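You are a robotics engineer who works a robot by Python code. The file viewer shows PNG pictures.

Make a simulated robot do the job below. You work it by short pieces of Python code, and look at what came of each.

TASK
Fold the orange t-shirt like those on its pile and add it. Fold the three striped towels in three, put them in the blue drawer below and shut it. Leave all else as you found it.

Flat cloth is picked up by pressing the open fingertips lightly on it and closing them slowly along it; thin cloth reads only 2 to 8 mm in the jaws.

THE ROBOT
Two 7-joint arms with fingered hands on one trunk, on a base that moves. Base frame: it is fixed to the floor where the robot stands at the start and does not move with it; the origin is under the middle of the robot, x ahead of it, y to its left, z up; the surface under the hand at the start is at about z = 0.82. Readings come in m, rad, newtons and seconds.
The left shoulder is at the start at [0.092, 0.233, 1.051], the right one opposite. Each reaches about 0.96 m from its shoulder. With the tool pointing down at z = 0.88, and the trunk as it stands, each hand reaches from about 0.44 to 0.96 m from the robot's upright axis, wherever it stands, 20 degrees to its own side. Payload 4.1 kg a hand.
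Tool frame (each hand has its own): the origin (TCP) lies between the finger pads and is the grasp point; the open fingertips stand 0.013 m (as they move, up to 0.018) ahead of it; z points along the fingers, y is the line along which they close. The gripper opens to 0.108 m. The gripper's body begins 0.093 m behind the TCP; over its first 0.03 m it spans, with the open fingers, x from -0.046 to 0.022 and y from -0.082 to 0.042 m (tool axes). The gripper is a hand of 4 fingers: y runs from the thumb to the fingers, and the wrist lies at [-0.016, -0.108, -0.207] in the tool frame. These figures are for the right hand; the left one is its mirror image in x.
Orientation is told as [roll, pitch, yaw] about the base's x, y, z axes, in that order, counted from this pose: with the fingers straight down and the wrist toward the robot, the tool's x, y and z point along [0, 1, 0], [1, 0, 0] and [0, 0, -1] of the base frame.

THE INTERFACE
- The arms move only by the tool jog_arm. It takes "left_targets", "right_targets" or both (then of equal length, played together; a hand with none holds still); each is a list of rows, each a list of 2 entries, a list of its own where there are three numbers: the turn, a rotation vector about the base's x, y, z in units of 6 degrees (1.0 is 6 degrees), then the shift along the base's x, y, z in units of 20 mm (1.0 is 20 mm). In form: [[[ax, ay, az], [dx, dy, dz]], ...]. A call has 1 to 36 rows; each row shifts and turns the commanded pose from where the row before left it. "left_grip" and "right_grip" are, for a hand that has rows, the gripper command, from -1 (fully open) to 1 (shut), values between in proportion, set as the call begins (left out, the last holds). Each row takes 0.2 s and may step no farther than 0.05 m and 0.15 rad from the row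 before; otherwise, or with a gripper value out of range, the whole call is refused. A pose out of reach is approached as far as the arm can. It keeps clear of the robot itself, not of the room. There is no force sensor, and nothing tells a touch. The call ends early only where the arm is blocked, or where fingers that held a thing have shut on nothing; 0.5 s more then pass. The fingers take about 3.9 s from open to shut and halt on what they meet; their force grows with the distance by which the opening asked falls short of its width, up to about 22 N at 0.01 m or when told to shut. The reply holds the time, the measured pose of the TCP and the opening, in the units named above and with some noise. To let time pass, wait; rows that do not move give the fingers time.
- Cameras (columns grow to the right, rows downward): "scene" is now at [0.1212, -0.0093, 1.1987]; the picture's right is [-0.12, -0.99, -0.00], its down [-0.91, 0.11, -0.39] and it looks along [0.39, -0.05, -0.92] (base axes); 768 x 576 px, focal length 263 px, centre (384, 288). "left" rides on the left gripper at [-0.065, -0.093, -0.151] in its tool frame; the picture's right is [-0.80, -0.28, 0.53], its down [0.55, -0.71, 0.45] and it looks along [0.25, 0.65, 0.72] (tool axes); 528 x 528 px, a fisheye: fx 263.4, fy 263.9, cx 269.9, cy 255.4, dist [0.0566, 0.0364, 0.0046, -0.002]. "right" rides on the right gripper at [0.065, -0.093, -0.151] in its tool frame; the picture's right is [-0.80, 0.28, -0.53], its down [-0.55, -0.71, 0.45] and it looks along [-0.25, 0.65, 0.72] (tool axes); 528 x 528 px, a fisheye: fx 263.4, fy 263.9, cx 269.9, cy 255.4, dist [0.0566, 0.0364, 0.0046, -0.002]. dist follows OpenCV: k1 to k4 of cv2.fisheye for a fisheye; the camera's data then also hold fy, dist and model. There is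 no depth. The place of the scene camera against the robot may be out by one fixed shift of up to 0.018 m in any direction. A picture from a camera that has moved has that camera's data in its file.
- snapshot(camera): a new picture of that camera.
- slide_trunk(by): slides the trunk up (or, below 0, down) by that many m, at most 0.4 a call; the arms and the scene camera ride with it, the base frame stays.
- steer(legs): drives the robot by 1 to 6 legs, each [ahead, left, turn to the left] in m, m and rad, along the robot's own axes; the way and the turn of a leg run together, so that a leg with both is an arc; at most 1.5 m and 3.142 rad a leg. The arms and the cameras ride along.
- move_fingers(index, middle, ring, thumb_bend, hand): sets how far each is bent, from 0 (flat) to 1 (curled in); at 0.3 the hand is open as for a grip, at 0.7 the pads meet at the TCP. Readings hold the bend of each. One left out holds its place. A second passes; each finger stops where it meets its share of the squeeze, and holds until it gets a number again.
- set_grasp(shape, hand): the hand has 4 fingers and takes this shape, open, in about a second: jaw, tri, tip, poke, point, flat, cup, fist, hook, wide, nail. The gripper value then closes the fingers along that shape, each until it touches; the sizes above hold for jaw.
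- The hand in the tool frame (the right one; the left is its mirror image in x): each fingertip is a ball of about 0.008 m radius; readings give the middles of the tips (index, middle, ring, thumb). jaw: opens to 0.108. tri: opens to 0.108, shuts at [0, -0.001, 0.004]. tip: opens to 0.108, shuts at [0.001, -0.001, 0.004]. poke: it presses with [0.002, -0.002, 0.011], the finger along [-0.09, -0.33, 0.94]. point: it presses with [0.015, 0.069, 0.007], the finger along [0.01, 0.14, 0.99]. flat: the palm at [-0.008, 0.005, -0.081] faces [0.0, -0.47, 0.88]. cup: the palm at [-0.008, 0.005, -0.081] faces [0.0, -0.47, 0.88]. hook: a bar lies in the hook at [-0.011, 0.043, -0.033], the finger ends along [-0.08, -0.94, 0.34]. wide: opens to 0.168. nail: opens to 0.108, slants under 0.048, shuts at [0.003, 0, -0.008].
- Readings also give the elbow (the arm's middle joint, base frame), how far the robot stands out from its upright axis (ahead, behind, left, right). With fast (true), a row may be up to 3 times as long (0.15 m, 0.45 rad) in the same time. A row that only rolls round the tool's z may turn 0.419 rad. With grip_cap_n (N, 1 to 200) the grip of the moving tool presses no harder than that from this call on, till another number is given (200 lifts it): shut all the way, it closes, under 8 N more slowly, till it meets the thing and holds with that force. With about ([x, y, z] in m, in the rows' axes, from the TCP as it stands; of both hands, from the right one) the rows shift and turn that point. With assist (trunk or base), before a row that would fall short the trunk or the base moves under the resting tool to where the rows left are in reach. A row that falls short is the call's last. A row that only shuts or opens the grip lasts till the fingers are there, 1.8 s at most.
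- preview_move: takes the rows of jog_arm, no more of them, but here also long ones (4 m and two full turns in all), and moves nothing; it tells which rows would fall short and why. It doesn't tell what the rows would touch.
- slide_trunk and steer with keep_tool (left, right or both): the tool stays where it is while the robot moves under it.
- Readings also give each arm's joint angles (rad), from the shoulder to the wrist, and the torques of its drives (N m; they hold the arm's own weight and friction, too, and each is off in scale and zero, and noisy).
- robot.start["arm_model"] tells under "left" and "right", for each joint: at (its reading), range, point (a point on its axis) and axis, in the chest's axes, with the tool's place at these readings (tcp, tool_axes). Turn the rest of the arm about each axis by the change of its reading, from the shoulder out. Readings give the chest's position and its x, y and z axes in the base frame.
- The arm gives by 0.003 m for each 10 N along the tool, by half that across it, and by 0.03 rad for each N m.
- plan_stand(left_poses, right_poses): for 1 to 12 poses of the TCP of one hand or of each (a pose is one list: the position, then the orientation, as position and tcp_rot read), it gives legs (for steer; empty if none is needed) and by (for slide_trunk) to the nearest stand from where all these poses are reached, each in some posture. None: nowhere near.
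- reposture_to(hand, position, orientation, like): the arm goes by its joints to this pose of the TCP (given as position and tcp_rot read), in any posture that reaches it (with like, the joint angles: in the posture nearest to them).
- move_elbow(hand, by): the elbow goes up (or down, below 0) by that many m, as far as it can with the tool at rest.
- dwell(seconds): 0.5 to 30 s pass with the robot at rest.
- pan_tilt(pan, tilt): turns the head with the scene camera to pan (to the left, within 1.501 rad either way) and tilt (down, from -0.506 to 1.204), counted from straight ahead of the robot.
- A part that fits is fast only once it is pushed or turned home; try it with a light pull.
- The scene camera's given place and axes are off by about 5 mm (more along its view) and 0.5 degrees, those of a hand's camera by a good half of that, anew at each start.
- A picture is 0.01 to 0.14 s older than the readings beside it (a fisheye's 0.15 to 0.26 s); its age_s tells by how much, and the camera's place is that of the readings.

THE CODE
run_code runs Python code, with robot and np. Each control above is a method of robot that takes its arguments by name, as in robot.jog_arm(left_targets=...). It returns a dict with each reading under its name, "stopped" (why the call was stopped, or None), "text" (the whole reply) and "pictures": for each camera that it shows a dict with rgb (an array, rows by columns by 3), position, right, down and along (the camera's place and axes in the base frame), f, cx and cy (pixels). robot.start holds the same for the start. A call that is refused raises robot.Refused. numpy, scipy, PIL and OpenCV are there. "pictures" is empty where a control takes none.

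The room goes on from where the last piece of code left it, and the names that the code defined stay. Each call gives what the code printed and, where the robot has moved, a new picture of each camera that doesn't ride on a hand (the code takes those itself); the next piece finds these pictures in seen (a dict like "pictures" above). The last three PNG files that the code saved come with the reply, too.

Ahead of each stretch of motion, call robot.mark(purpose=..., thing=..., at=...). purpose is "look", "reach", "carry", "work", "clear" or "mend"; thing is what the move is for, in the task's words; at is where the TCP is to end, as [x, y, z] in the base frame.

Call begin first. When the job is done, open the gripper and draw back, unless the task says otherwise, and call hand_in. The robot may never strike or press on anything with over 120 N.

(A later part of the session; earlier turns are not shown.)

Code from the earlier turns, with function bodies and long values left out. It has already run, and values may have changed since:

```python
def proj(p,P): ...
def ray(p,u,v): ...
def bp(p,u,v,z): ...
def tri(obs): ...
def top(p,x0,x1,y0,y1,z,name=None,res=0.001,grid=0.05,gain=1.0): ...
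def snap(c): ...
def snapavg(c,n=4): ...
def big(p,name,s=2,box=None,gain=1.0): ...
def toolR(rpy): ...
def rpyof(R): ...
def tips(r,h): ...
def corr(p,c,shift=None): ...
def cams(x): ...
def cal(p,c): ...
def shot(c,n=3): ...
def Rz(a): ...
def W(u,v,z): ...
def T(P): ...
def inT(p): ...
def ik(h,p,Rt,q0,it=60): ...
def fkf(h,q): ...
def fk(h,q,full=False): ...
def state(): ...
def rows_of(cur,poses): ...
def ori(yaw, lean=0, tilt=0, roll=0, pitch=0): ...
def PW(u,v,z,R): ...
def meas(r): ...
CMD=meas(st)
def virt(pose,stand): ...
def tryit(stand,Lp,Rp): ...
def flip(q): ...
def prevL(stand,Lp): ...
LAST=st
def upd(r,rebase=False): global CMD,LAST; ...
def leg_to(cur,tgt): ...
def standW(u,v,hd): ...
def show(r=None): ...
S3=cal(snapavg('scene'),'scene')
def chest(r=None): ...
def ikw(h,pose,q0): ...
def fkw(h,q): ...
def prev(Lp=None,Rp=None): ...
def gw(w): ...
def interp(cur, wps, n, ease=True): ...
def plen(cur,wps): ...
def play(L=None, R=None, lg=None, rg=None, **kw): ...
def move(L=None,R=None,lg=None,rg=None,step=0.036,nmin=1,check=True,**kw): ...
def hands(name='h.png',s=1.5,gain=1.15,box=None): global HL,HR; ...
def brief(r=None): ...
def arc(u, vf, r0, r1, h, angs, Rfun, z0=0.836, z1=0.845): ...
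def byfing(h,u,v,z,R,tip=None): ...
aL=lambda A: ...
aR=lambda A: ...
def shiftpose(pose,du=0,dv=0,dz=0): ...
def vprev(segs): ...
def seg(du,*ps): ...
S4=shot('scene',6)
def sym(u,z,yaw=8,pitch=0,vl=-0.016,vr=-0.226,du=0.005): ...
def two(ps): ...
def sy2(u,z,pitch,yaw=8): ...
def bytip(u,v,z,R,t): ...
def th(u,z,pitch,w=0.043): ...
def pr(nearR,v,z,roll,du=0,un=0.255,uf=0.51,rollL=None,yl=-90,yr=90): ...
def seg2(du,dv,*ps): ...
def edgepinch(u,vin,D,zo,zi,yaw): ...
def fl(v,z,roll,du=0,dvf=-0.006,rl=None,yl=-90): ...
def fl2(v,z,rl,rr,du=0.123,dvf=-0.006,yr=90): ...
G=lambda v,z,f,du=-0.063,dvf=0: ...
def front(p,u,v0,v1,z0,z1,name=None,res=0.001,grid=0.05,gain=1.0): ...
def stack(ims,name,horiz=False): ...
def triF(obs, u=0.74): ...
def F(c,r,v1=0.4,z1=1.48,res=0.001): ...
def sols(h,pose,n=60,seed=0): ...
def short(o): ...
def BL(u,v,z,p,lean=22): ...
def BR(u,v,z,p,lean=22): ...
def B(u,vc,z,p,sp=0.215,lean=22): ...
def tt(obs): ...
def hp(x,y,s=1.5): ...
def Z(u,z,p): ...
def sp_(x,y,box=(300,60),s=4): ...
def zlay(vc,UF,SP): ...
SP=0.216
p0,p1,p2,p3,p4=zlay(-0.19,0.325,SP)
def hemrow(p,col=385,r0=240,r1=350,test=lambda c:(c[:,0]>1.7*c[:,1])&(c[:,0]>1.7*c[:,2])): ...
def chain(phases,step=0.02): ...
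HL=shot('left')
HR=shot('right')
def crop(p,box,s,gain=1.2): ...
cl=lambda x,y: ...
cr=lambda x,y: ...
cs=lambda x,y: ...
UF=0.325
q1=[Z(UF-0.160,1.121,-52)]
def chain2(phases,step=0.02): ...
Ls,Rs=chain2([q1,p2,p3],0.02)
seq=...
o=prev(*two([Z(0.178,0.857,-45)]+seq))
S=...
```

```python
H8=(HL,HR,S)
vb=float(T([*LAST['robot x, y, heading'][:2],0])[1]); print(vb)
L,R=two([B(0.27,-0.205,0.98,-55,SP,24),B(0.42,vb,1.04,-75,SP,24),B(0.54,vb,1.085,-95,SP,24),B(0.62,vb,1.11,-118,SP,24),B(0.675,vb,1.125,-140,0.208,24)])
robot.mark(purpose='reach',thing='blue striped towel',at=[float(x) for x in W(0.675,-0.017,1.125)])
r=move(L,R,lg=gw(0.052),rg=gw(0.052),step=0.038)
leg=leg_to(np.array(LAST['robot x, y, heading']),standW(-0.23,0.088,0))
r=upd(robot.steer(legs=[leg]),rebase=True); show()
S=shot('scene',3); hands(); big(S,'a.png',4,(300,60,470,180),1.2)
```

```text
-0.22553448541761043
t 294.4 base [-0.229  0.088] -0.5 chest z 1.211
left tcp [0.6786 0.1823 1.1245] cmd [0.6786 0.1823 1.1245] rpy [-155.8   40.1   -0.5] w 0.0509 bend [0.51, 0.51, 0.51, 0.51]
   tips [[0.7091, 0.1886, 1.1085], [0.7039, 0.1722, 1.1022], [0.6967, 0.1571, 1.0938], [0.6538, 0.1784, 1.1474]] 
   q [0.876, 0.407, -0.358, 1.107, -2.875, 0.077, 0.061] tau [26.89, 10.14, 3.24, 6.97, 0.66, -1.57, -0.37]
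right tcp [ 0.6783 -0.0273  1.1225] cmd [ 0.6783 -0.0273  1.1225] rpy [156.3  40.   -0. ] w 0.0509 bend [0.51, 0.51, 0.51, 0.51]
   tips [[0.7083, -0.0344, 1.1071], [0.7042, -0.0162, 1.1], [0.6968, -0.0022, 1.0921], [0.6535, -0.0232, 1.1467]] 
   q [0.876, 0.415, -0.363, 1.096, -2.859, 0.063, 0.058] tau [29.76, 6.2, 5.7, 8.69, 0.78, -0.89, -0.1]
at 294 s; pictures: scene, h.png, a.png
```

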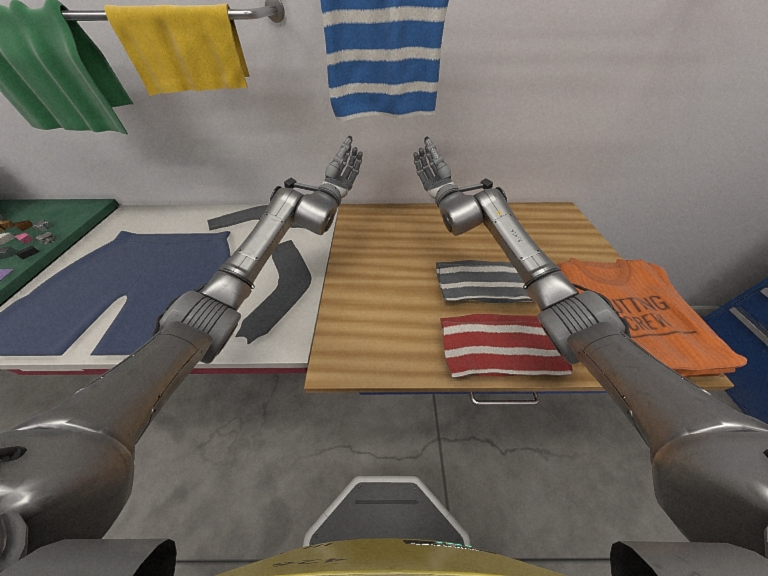

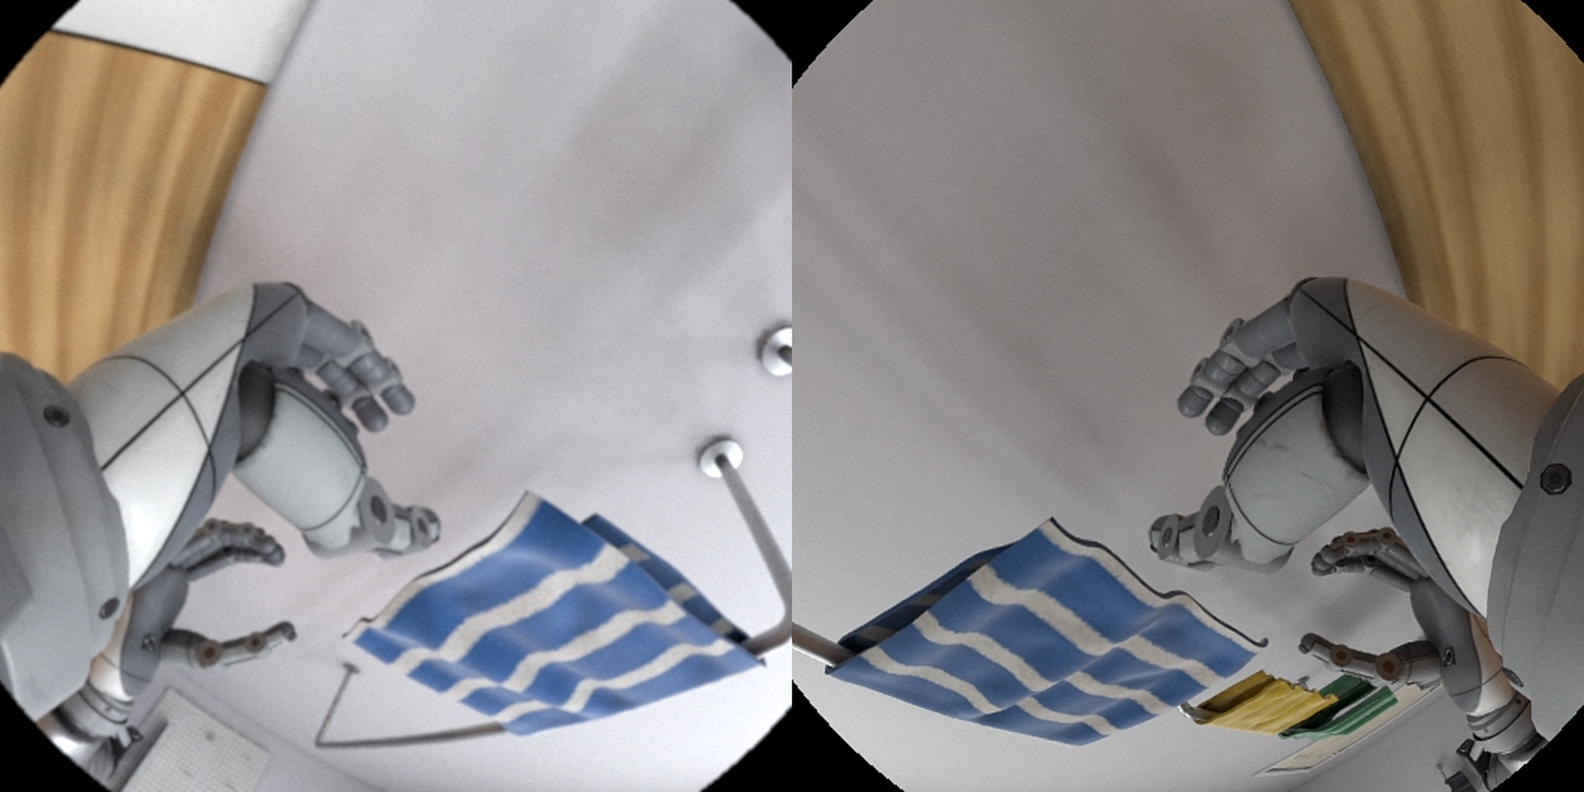

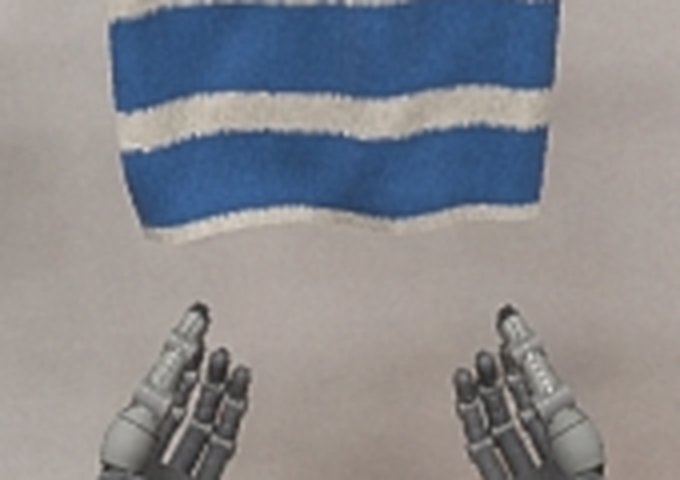

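```python
print('blue BL',tt([hp(528,491),hp(1266,640),sp_(146,240)]))
print('blue BR',tt([hp(343,637),hp(1052,518),sp_(540,219)]))
print('hem near L',tt([hp(505,522),sp_(200,236)]))
print('hem near R',tt([hp(1075,537),sp_(497,221)]))
```

```text
blue BL (array([0.6904, 0.2066, 1.1836]), [[3.7, -1.7], [1.0, 0.6], [1.3, 0.2]])
blue BR (array([ 0.689 , -0.0403,  1.1935]), [[0.6, -0.7], [-1.0, 1.3], [0.2, 0.6]])
hem near L (array([0.691 , 0.1766, 1.1877]), [[-2.6, 0.1], [-0.6, -0.8]])
hem near R (array([ 0.6943, -0.0158,  1.1948]), [[4.1, 0.2], [1.0, -1.1]])
at 294 s; pictures: none, as the robot has not moved
```

```python
gl=BL(0.688,0.189,1.204,-140,24); gr=BR(0.689,-0.020,1.213,-140,24)
robot.mark(purpose='reach',thing='blue striped towel',at=[float(x) for x in gr[0]])
r=move([BL(0.686,0.188,1.163,-140,24),gl],[BR(0.687,-0.021,1.17,-140,24),gr],step=0.02)
r=play([gl],[gr],lg=1,rg=1); brief()
S=shot('scene',3); hands(); big(S,'a.png',4,(300,60,470,180),1.2)
```

```text
left tcp [0.6882 0.1911 1.2038] cmd [0.688 0.189 1.204] w 0.0 tipz [1.2081 1.204  1.1947 1.214 ] tool [ 0.0021  0.0043  0.0017  0.0049 -0.0106  0.0042] tau [29.37, 9.48, 3.5, 7.0, 0.69, -1.57, -0.33]
right tcp [ 0.6884 -0.0183  1.2139] cmd [ 0.689 -0.02   1.213] w 0.0 tipz [1.2185 1.2126 1.2066 1.2229] tool [ 0.0022  0.004   0.0034  0.005  -0.0098  0.0037] tau [29.96, 6.93, 6.51, 8.51, 0.84, -1.05, -0.13]
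at 300 s; pictures: scene, h.png, a.png
```

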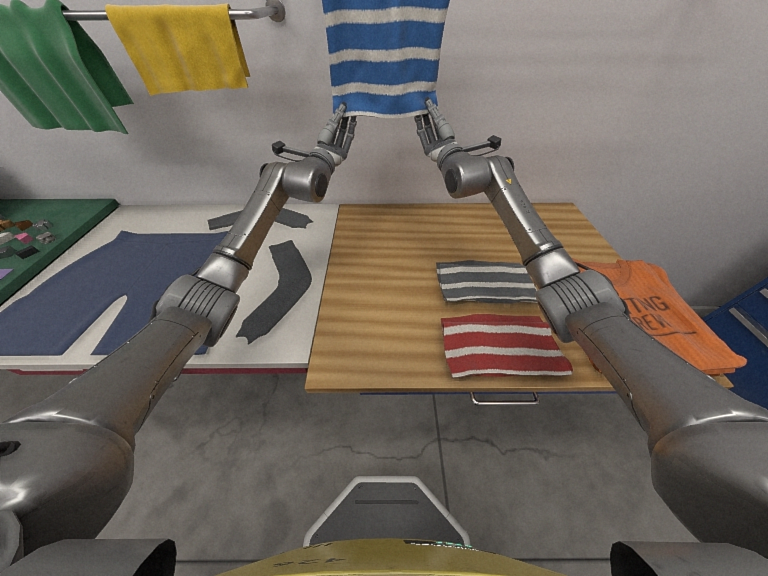

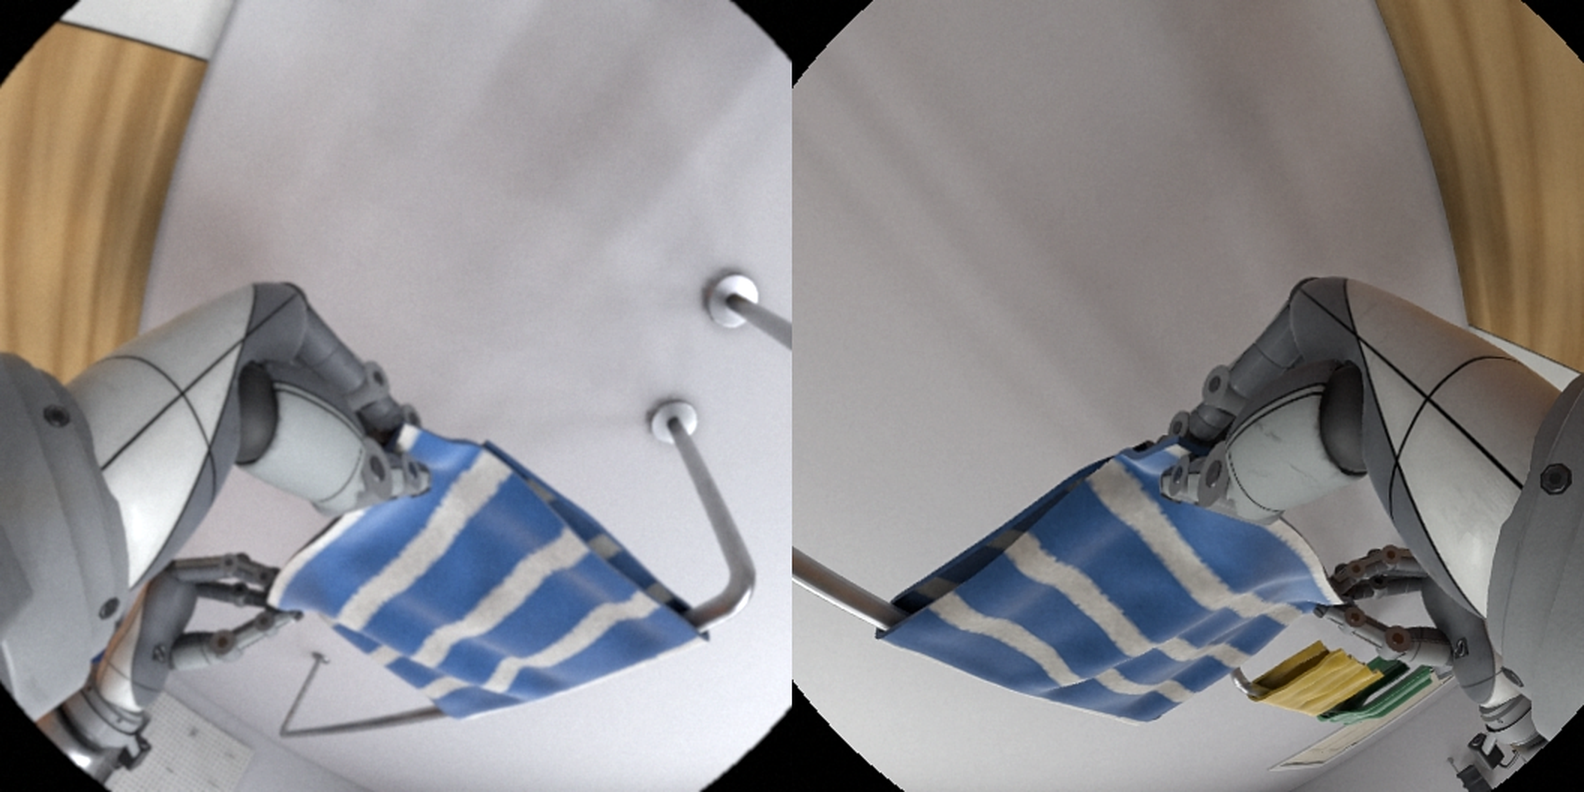

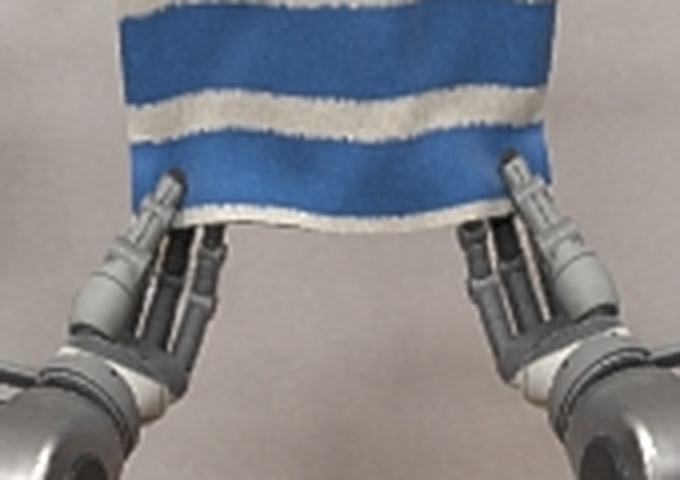

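```python
SP=0.215; vc=0.11
pull=[B(u,v,z,p,s,24) for u,v,z,p,s in [(0.65,0.085,1.238,-134,0.21),(0.58,0.085,1.29,-120,0.212),(0.49,0.085,1.35,-100,SP),(0.40,0.088,1.37,-82,SP),(0.325,0.095,1.36,-68,SP)]]
robot.mark(purpose='carry',thing='blue striped towel',at=[float(x) for x in Z(0.335,1.275,-56)[1][0]])
Ls,Rs=chain([pull],0.028)
Ls+=interp(Ls[-1],[Z(0.335,1.275,-56)[0]],9); Rs+=interp(Rs[-1],[Z(0.335,1.275,-56)[1]],9)
o=prev(Ls,Rs); print(len(Ls),o)
if 'every row is in reach' in o:
    r=play(Ls,Rs); r=upd(robot.dwell(seconds=3.0)); brief()
```

```text
25 every row is in reach
left tcp [0.335  0.2192 1.2755] cmd [0.335  0.2175 1.275 ] w 0.0 tipz [1.2698 1.2734 1.2804 1.2818] tool [ 0.0016  0.0041  0.0017  0.005  -0.0106  0.0042] tau [21.44, 9.01, 4.44, -0.46, 0.28, -0.17, -0.24]
right tcp [0.3342 0.0044 1.2766] cmd [0.335  0.0025 1.275 ] w 0.0 tipz [1.2713 1.2717 1.282  1.2816] tool [ 0.0009  0.0045  0.0044  0.0061 -0.0087  0.0038] tau [23.23, 6.77, 8.55, -1.63, 0.59, 0.09, 0.07]
at 309 s; pictures: scene
```

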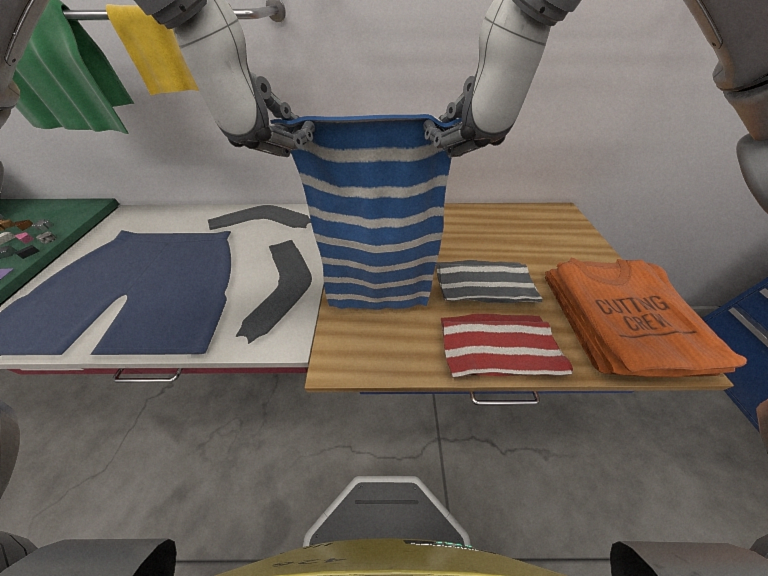

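```python
print([hemrow(shot('scene',1),test=lambda c:(c[:,2]>1.3*c[:,0])) for i in range(4)])
S=shot('scene',2); hands()
front(S,0.355,-0.1,0.32,0.78,1.33,'a.png',res=0.0006,gain=1.3)
```

```text
[np.int64(306), np.int64(306), np.int64(307), np.int64(307)]
at 311 s; pictures: h.png, a.png
```

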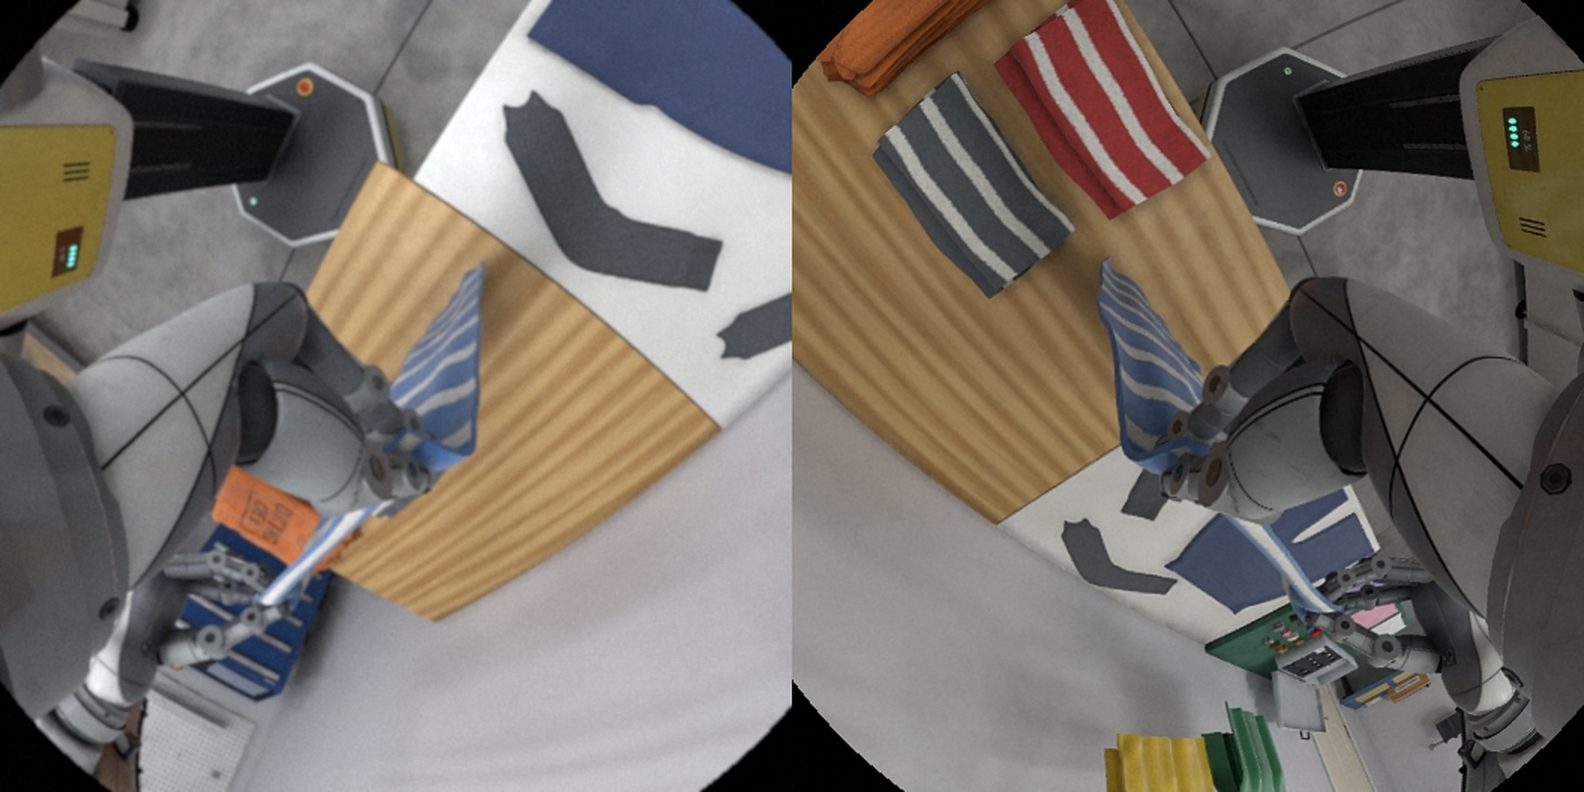

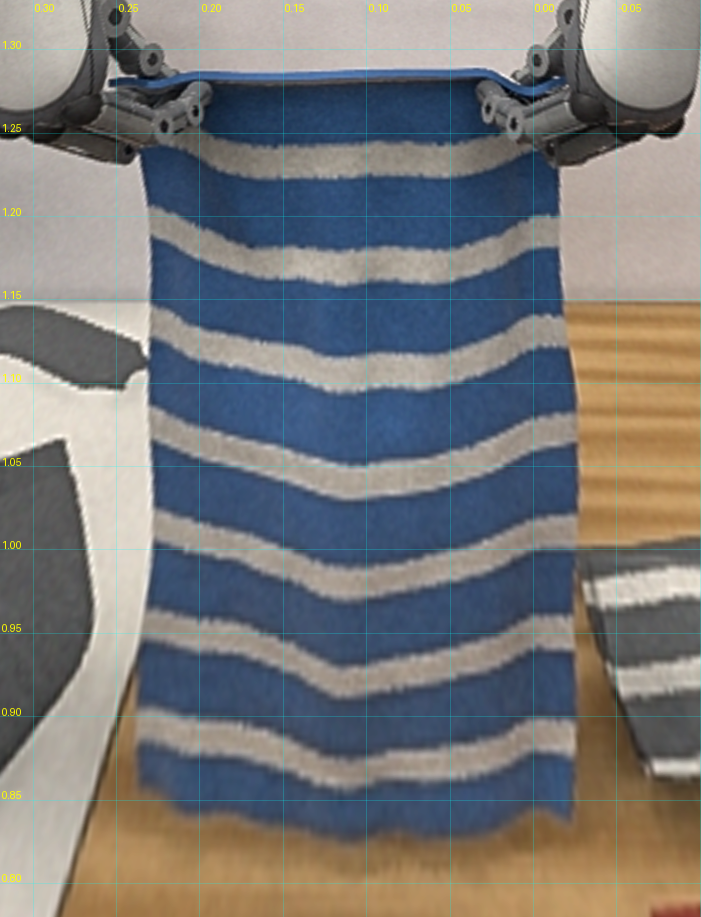

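```python
SP=0.219
td=[Z(0.336,1.246,-56)]
dr=[Z(0.30,1.241,-55),Z(0.26,1.231,-55),Z(0.242,1.212,-54)]
Ls,Rs=chain([td,dr],0.014)
robot.mark(purpose='work',thing='blue striped towel',at=[float(x) for x in Rs[-1][0]])
r=play(Ls,Rs); brief()
hands()
stack([top(inT(p),0.12,0.47,-0.1,0.32,0.823,None,res=0.0007,gain=1.3) for p in (HL,HR)],'a.png',True)
```

```text
left tcp [0.2425 0.2206 1.2126] cmd [0.242  0.2195 1.212 ] w 0.0 tipz [1.2067 1.2105 1.2178 1.2186] tool [ 0.0016  0.0041  0.0017  0.005  -0.0106  0.0042] tau [17.7, 10.0, 3.73, -0.66, 0.43, 0.27, -0.07]
right tcp [0.2415 0.0025 1.2137] cmd [0.242  0.0005 1.212 ] w 0.0 tipz [1.2082 1.2088 1.2196 1.2184] tool [ 0.0009  0.0045  0.0044  0.0061 -0.0087  0.0038] tau [20.4, 6.42, 7.91, -2.39, 0.68, 0.52, 0.14]
at 314 s; pictures: scene, h.png, a.png
```

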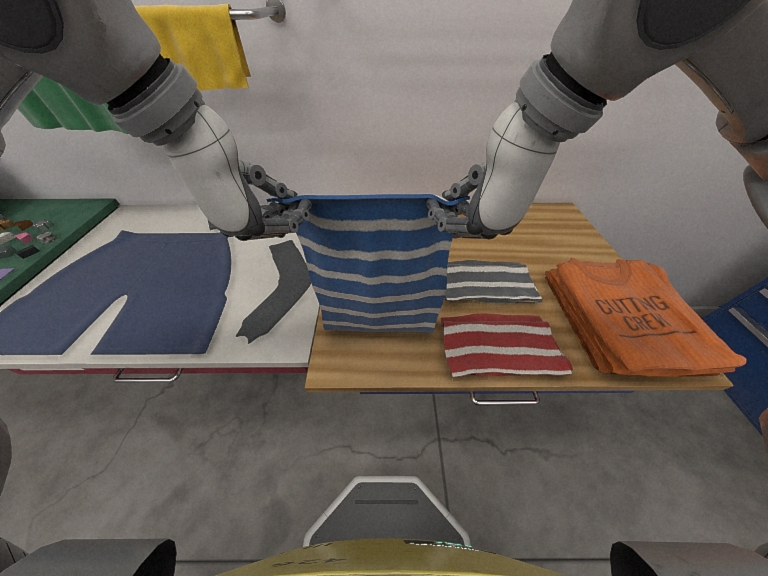

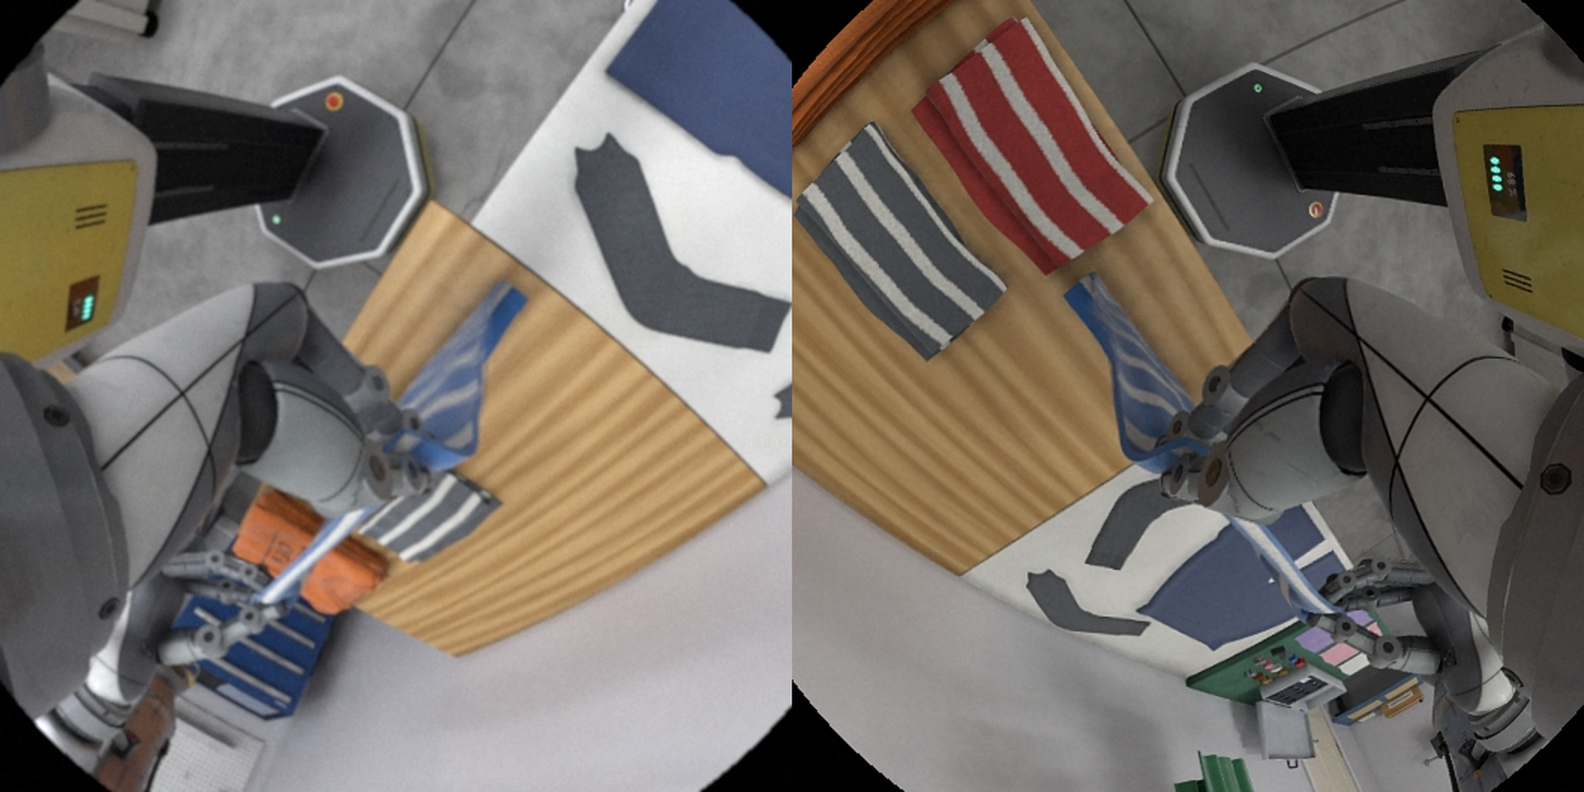

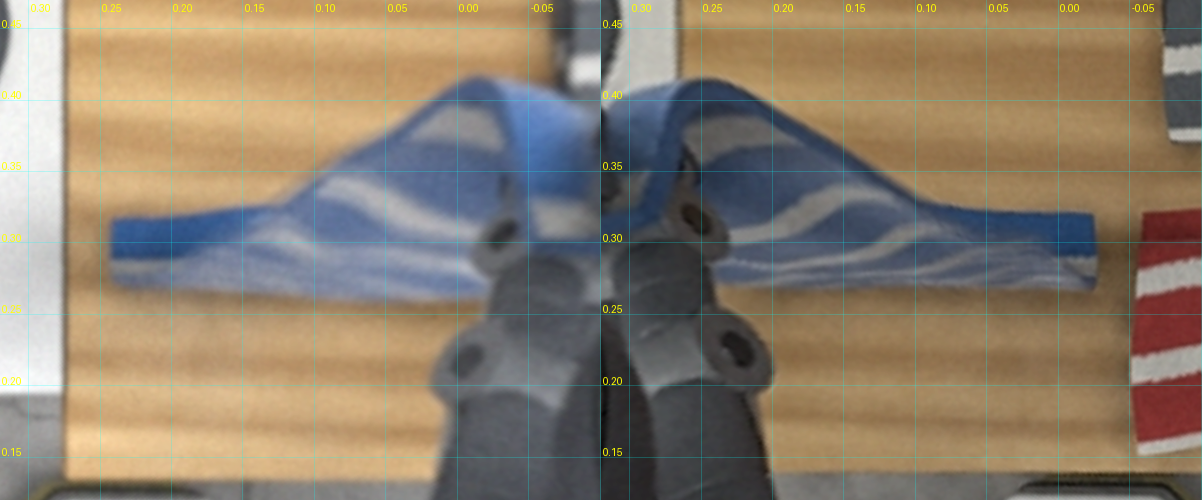

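```python
UF=0.321
q1=[Z(UF-0.153,1.131,-52)]
q2=[Z(UF-0.14,1.105,-51),Z(UF-0.003,0.979,-48)]
q3=[Z(UF-0.02,0.952,-47),Z(UF-0.075,0.906,-46),Z(UF-0.124,0.866,-45)]
Ls,Rs=chain2([q1,q2,q3],0.02); print(len(Ls)); o=prev(Ls,Rs); print(o)
if 'every row is in reach' in o:
    robot.mark(purpose='work',thing='blue striped towel',at=[float(x) for x in Rs[-1][0]])
    r=play(Ls,Rs); brief()
    S=shot('scene',2); hands()
    stack([top(inT(p),0.08,0.43,-0.1,0.32,0.83,None,res=0.0007,gain=1.3) for p in (HL,HR,S)],'a.png',True)
```

```text
28
every row is in reach
left tcp [0.1967 0.2206 0.8668] cmd [0.197  0.2195 0.866 ] w 0.0 tipz [0.8601 0.8648 0.8734 0.8712] tool [ 0.0016  0.0041  0.0017  0.005  -0.0106  0.0042] tau [15.33, 13.17, 3.72, 3.13, 0.67, 0.43, -0.22]
right tcp [0.1959 0.0023 0.8675] cmd [0.197  0.0005 0.866 ] w 0.0 tipz [0.861  0.8628 0.8749 0.8708] tool [ 0.0009  0.0045  0.0044  0.0061 -0.0087  0.0038] tau [17.67, 8.98, 7.5, 4.04, 1.0, 0.52, 0.07]
at 322 s; pictures: scene, h.png, a.png
```

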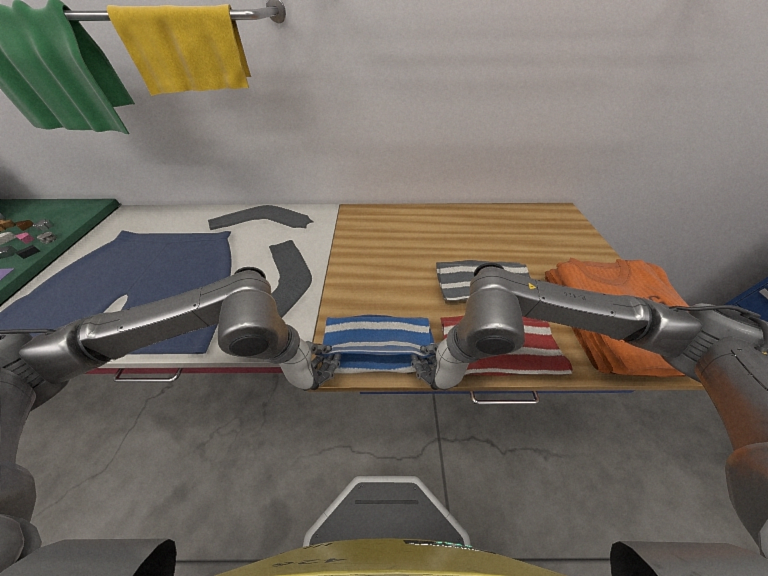

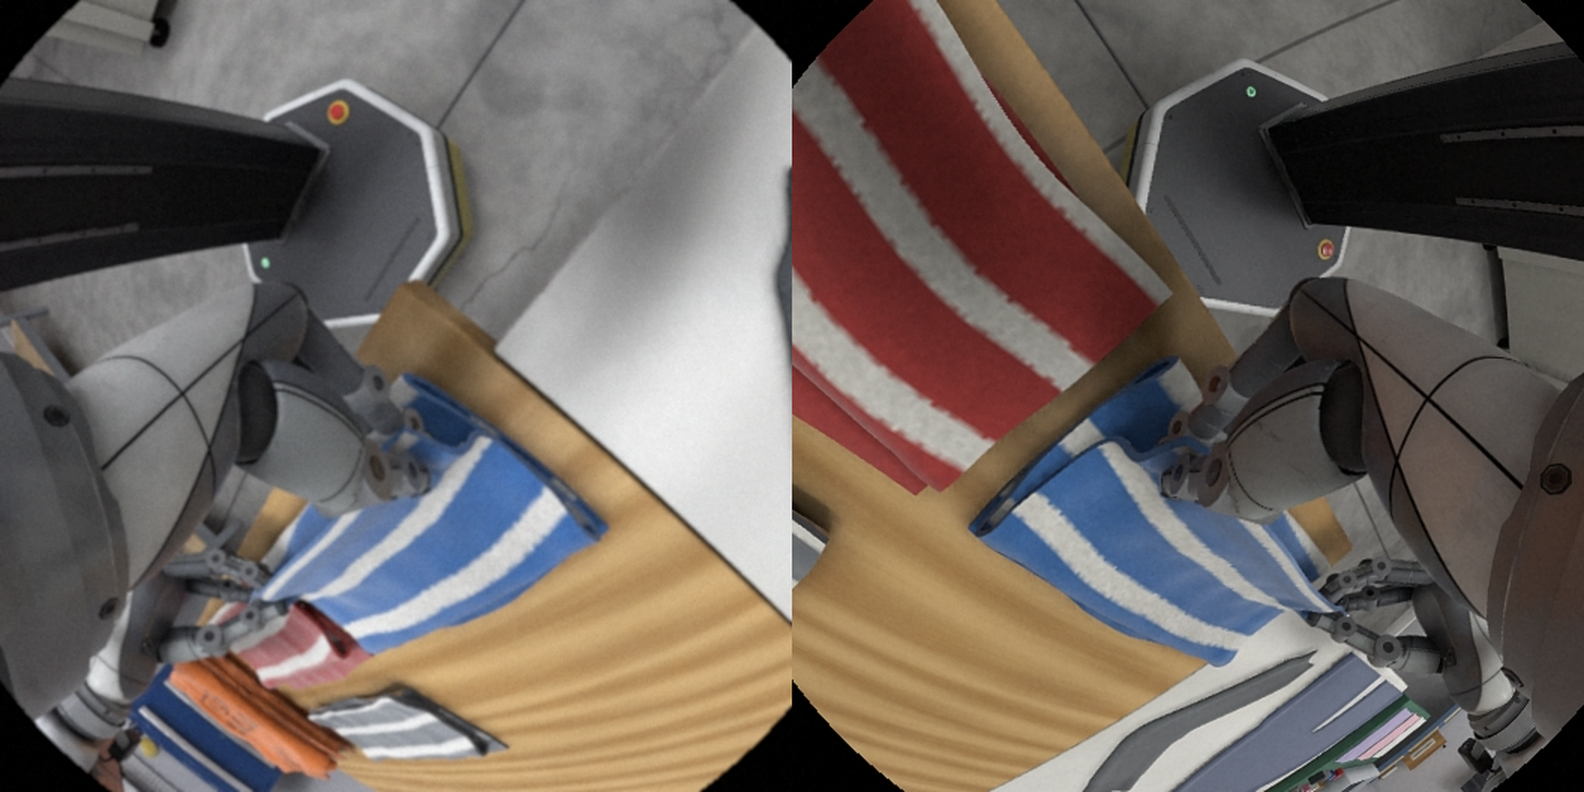

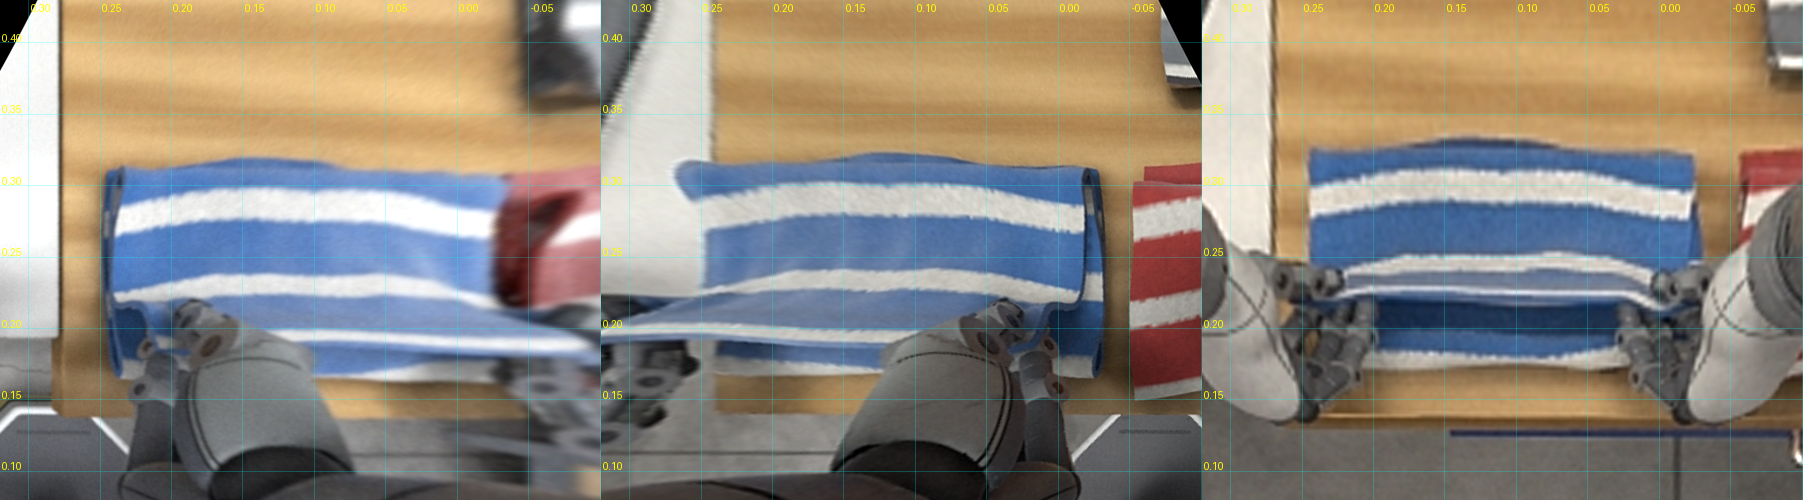

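```python
seq=[Z(0.192,0.858,-45),Z(0.192,0.860,-45),Z(0.191,0.862,-45),Z(0.189,0.863,-45),Z(0.180,0.864,-44),Z(0.164,0.866,-43),Z(0.148,0.872,-41),Z(0.137,0.89,-39),Z(0.135,0.915,-39)]
o=prev(*two([Z(0.192,0.856,-45)]+seq)); print(o)
if 'every row is in reach' in o:
    r=move(*two([Z(0.192,0.856,-45)]),step=0.008,nmin=2)
    robot.mark(purpose='clear',thing='blue striped towel',at=[float(x) for x in seq[-1][1][0]])
    r=play(*two(seq),lg=gw(0.024),rg=gw(0.024)); brief()
    S=shot('scene',3); hands()
    stack([top(inT(p),0.08,0.43,-0.1,0.32,0.83,None,res=0.0007,gain=1.3) for p in (HL,HR,S)],'a.png',True)
    stack([crop(S,(450,375,560,420),8),crop(H8[2],(325,375,435,420),8),crop(S4,(370,445,480,490),8),crop(S3,(375,410,485,455),8)],'b.png')
```

```text
every row is in reach
left tcp [0.1356 0.2209 0.915 ] cmd [0.135  0.2195 0.915 ] w 0.024 tipz [0.8965 0.9027 0.9099 0.9264] tool [ 0.0197  0.0051  0.0201  0.0039 -0.0209  0.0028] tau [14.71, 11.01, 3.24, 3.18, 0.72, -0.42, -0.24]
right tcp [0.1337 0.0025 0.9164] cmd [0.135  0.0005 0.915 ] w 0.0252 tipz [0.898  0.9044 0.913  0.928 ] tool [ 0.0206  0.0043  0.0201  0.0036 -0.0209  0.0026] tau [16.82, 7.25, 7.08, 3.73, 0.98, -0.09, -0.01]
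at 326 s; pictures: scene, h.png, a.png, b.png
```

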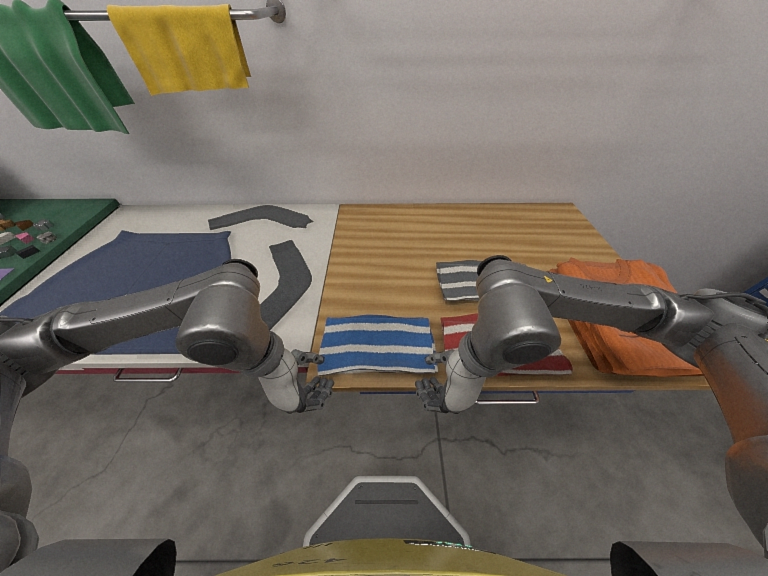

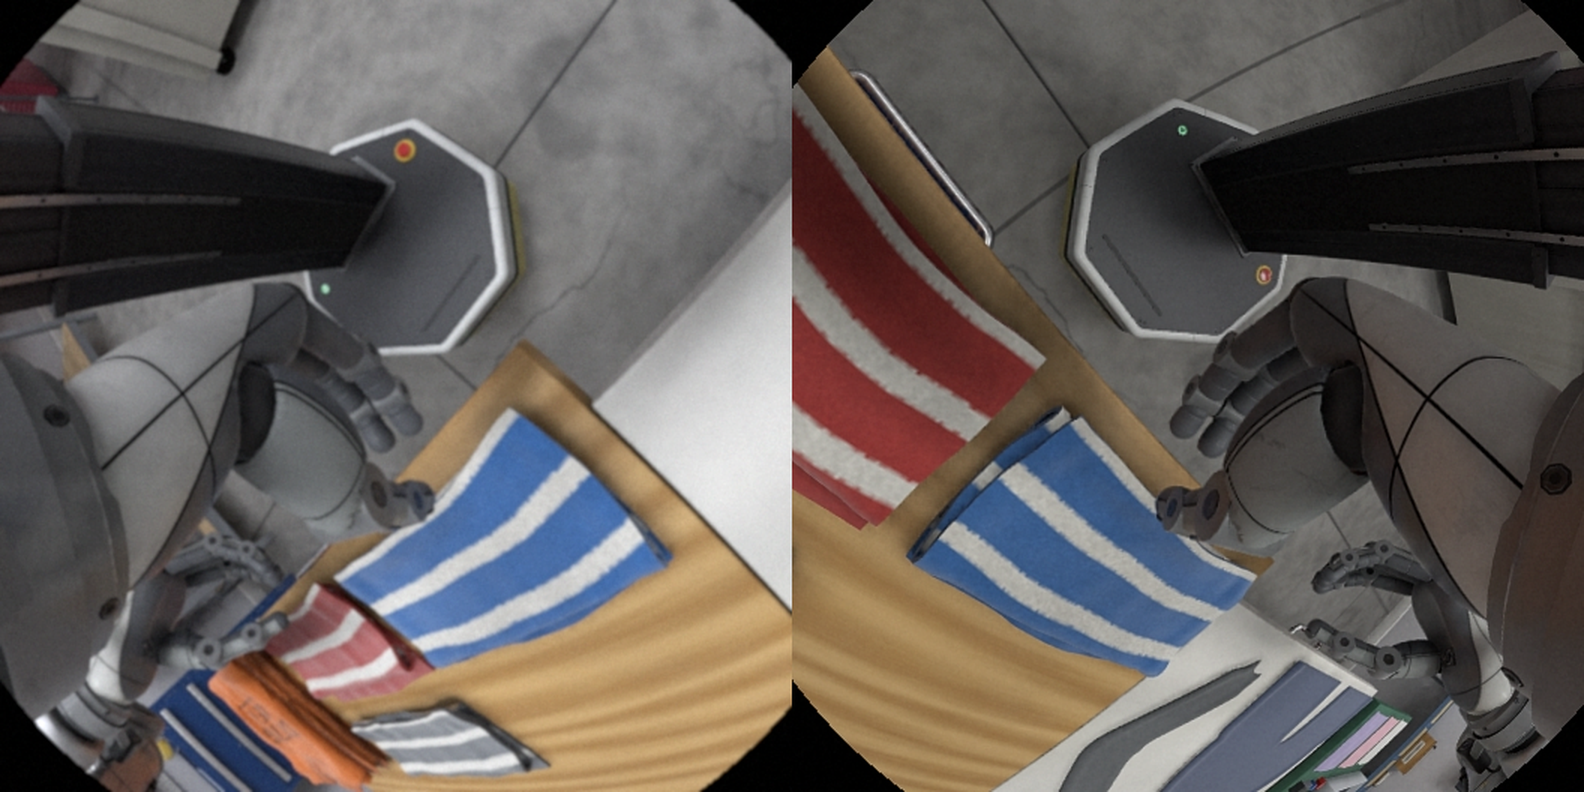

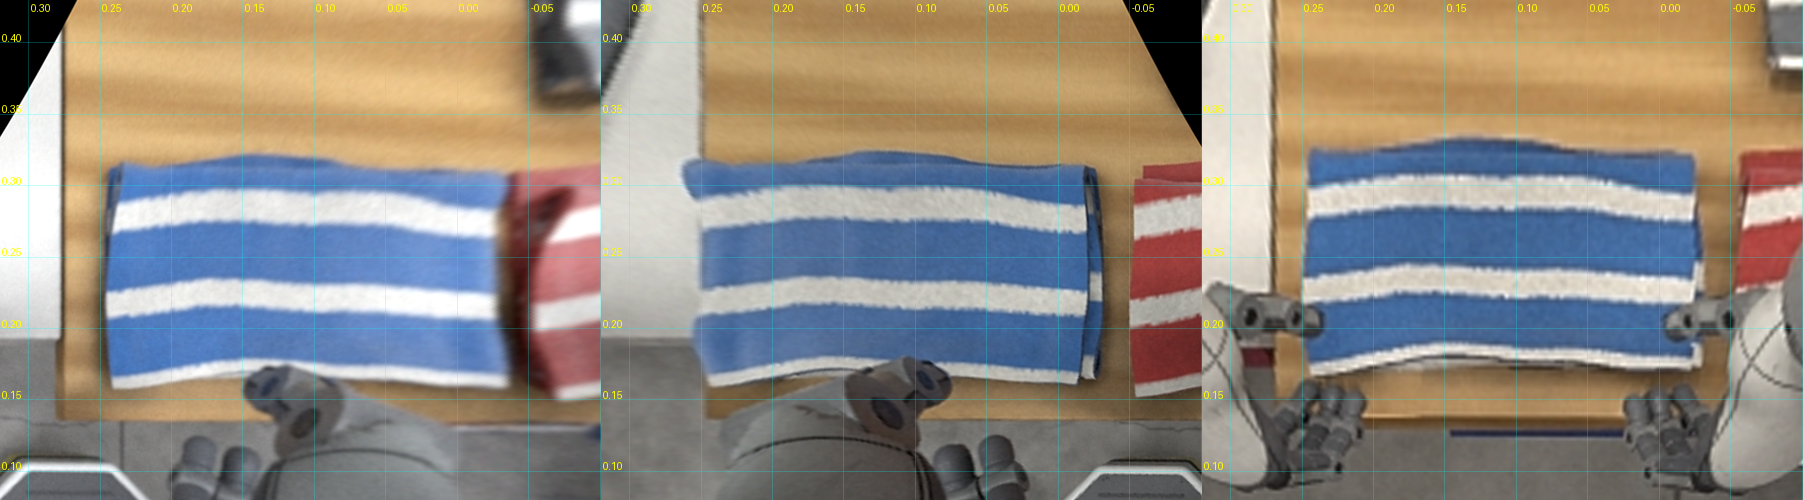

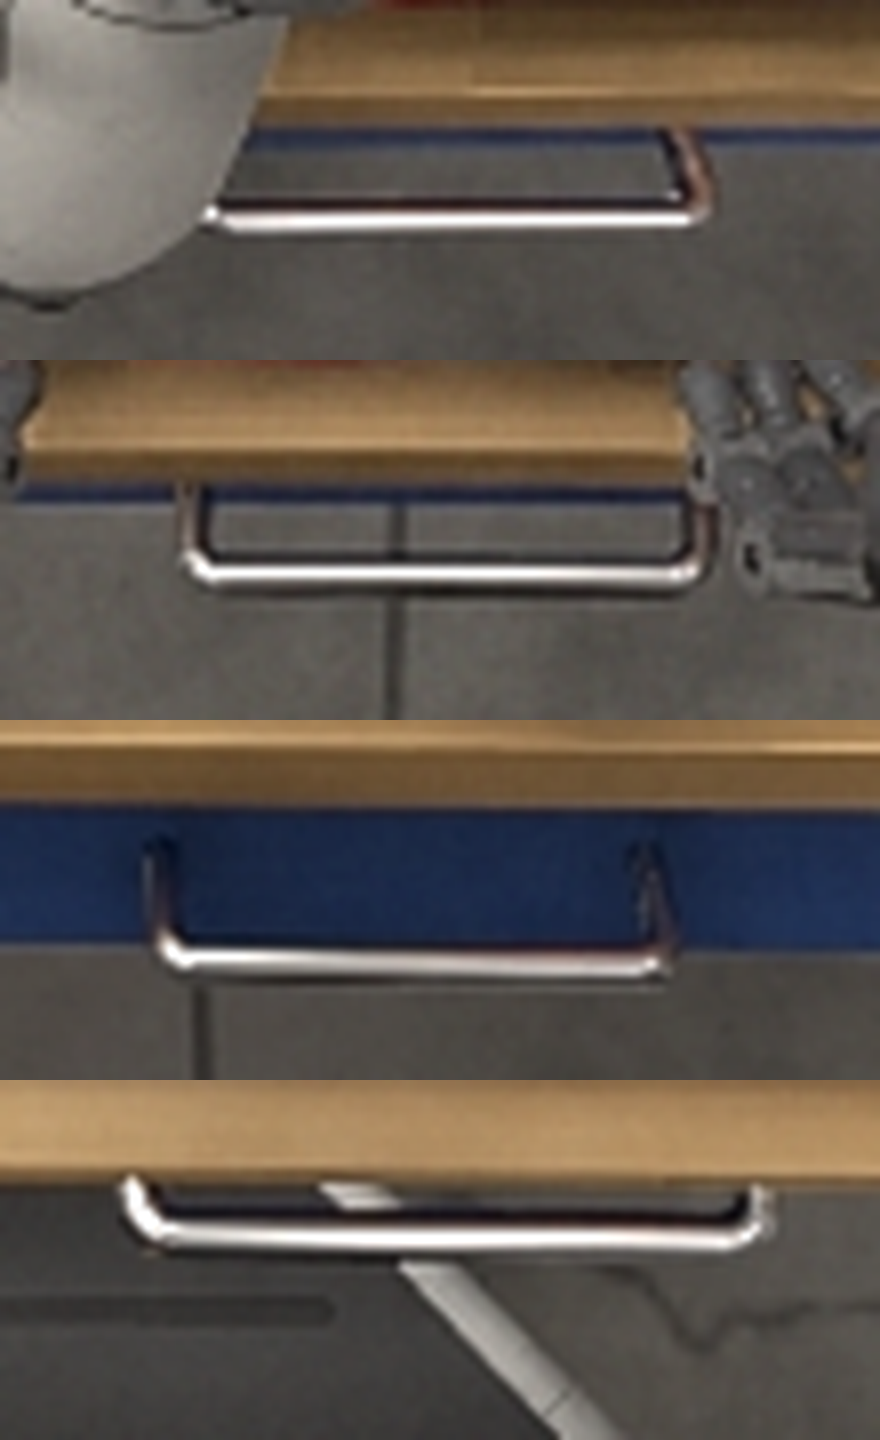

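```python
c=lambda p,x0,y0,x,y:(p,x0+x/8-0.44,y0+y/8-0.44)
print('L',tt([c(H8[2],325,375,200,212),c(S4,370,445,172,240),c(S3,375,410,150,152),hp(985,238)]))
print('R',tt([c(S,450,375,697,212),c(H8[2],325,375,697,212),c(S4,370,445,657,247),c(S3,375,410,750,157),hp(860,76)]))
def onz(o,z): return np.round(T(bp(*o,z)),4)
def onu(o,u):
    d=T(ray(*o)); p=T(o[0]['position']); return np.round(p+d*(u-p[0])/d[0],4)
def line2(o1,o2):
    # a line along v seen in two pictures: (u,z)
    A=[];b=[]
    for o in (o1,o2):
        d=T(ray(*o)); p=T(o[0]['position']); A.append([d[2],-d[0]]); b.append(d[2]*p[0]-d[0]*p[2])
    return np.round(np.linalg.solve(A,b),4)
print('bar',line2(c(S4,370,445,420,244),c(S3,375,410,450,154)),line2(c(S4,370,445,420,244),c(H8[2],325,375,450,213)))
print('front bottom',line2(c(S4,370,445,420,225),c(H8[2],325,375,450,142)))
print('top underside edge',onu(c(S4,370,445,420,86),0.14),'upper',onu(c(S4,370,445,420,22),0.14))
for u in (0.165,0.175,0.185): print(u,onu(c(S4,370,445,160,127),u),onu(c(S4,370,445,642,133),u),onu((S4,284,470),u),onu((S4,558,472),u))
S9=S; H9=(HL,HR)
```

```text
L (array([ 0.1371, -0.1312,  0.729 ]), [[0.1, 0.7], [0.2, -0.5], [-0.2, 0.3], [-0.7, 0.9]])
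R (array([ 0.1368, -0.2845,  0.7291]), [[-0.6, 0.9], [-0.5, 0.9], [0.1, -0.7], [0.1, 0.6], [-4.4, -0.2]])
bar [0.1382 0.7247] [0.1415 0.7199]
front bottom [0.1806 0.6716]
top underside edge [ 0.14   -0.2065  0.7929] upper [ 0.14   -0.2051  0.8201]
0.165 [ 0.165  -0.1271  0.74  ] [ 0.165  -0.285   0.7389] [0.165  0.1562 0.7006] [ 0.165  -0.5759  0.7012]
0.175 [ 0.175  -0.1273  0.7263] [ 0.175  -0.2885  0.7252] [0.175  0.1618 0.6861] [ 0.175  -0.5853  0.6868]
0.185 [ 0.185  -0.1275  0.7127] [ 0.185  -0.2919  0.7115] [0.185  0.1674 0.6716] [ 0.185  -0.5947  0.6723]
at 326 s; pictures: none, as the robot has not moved
```

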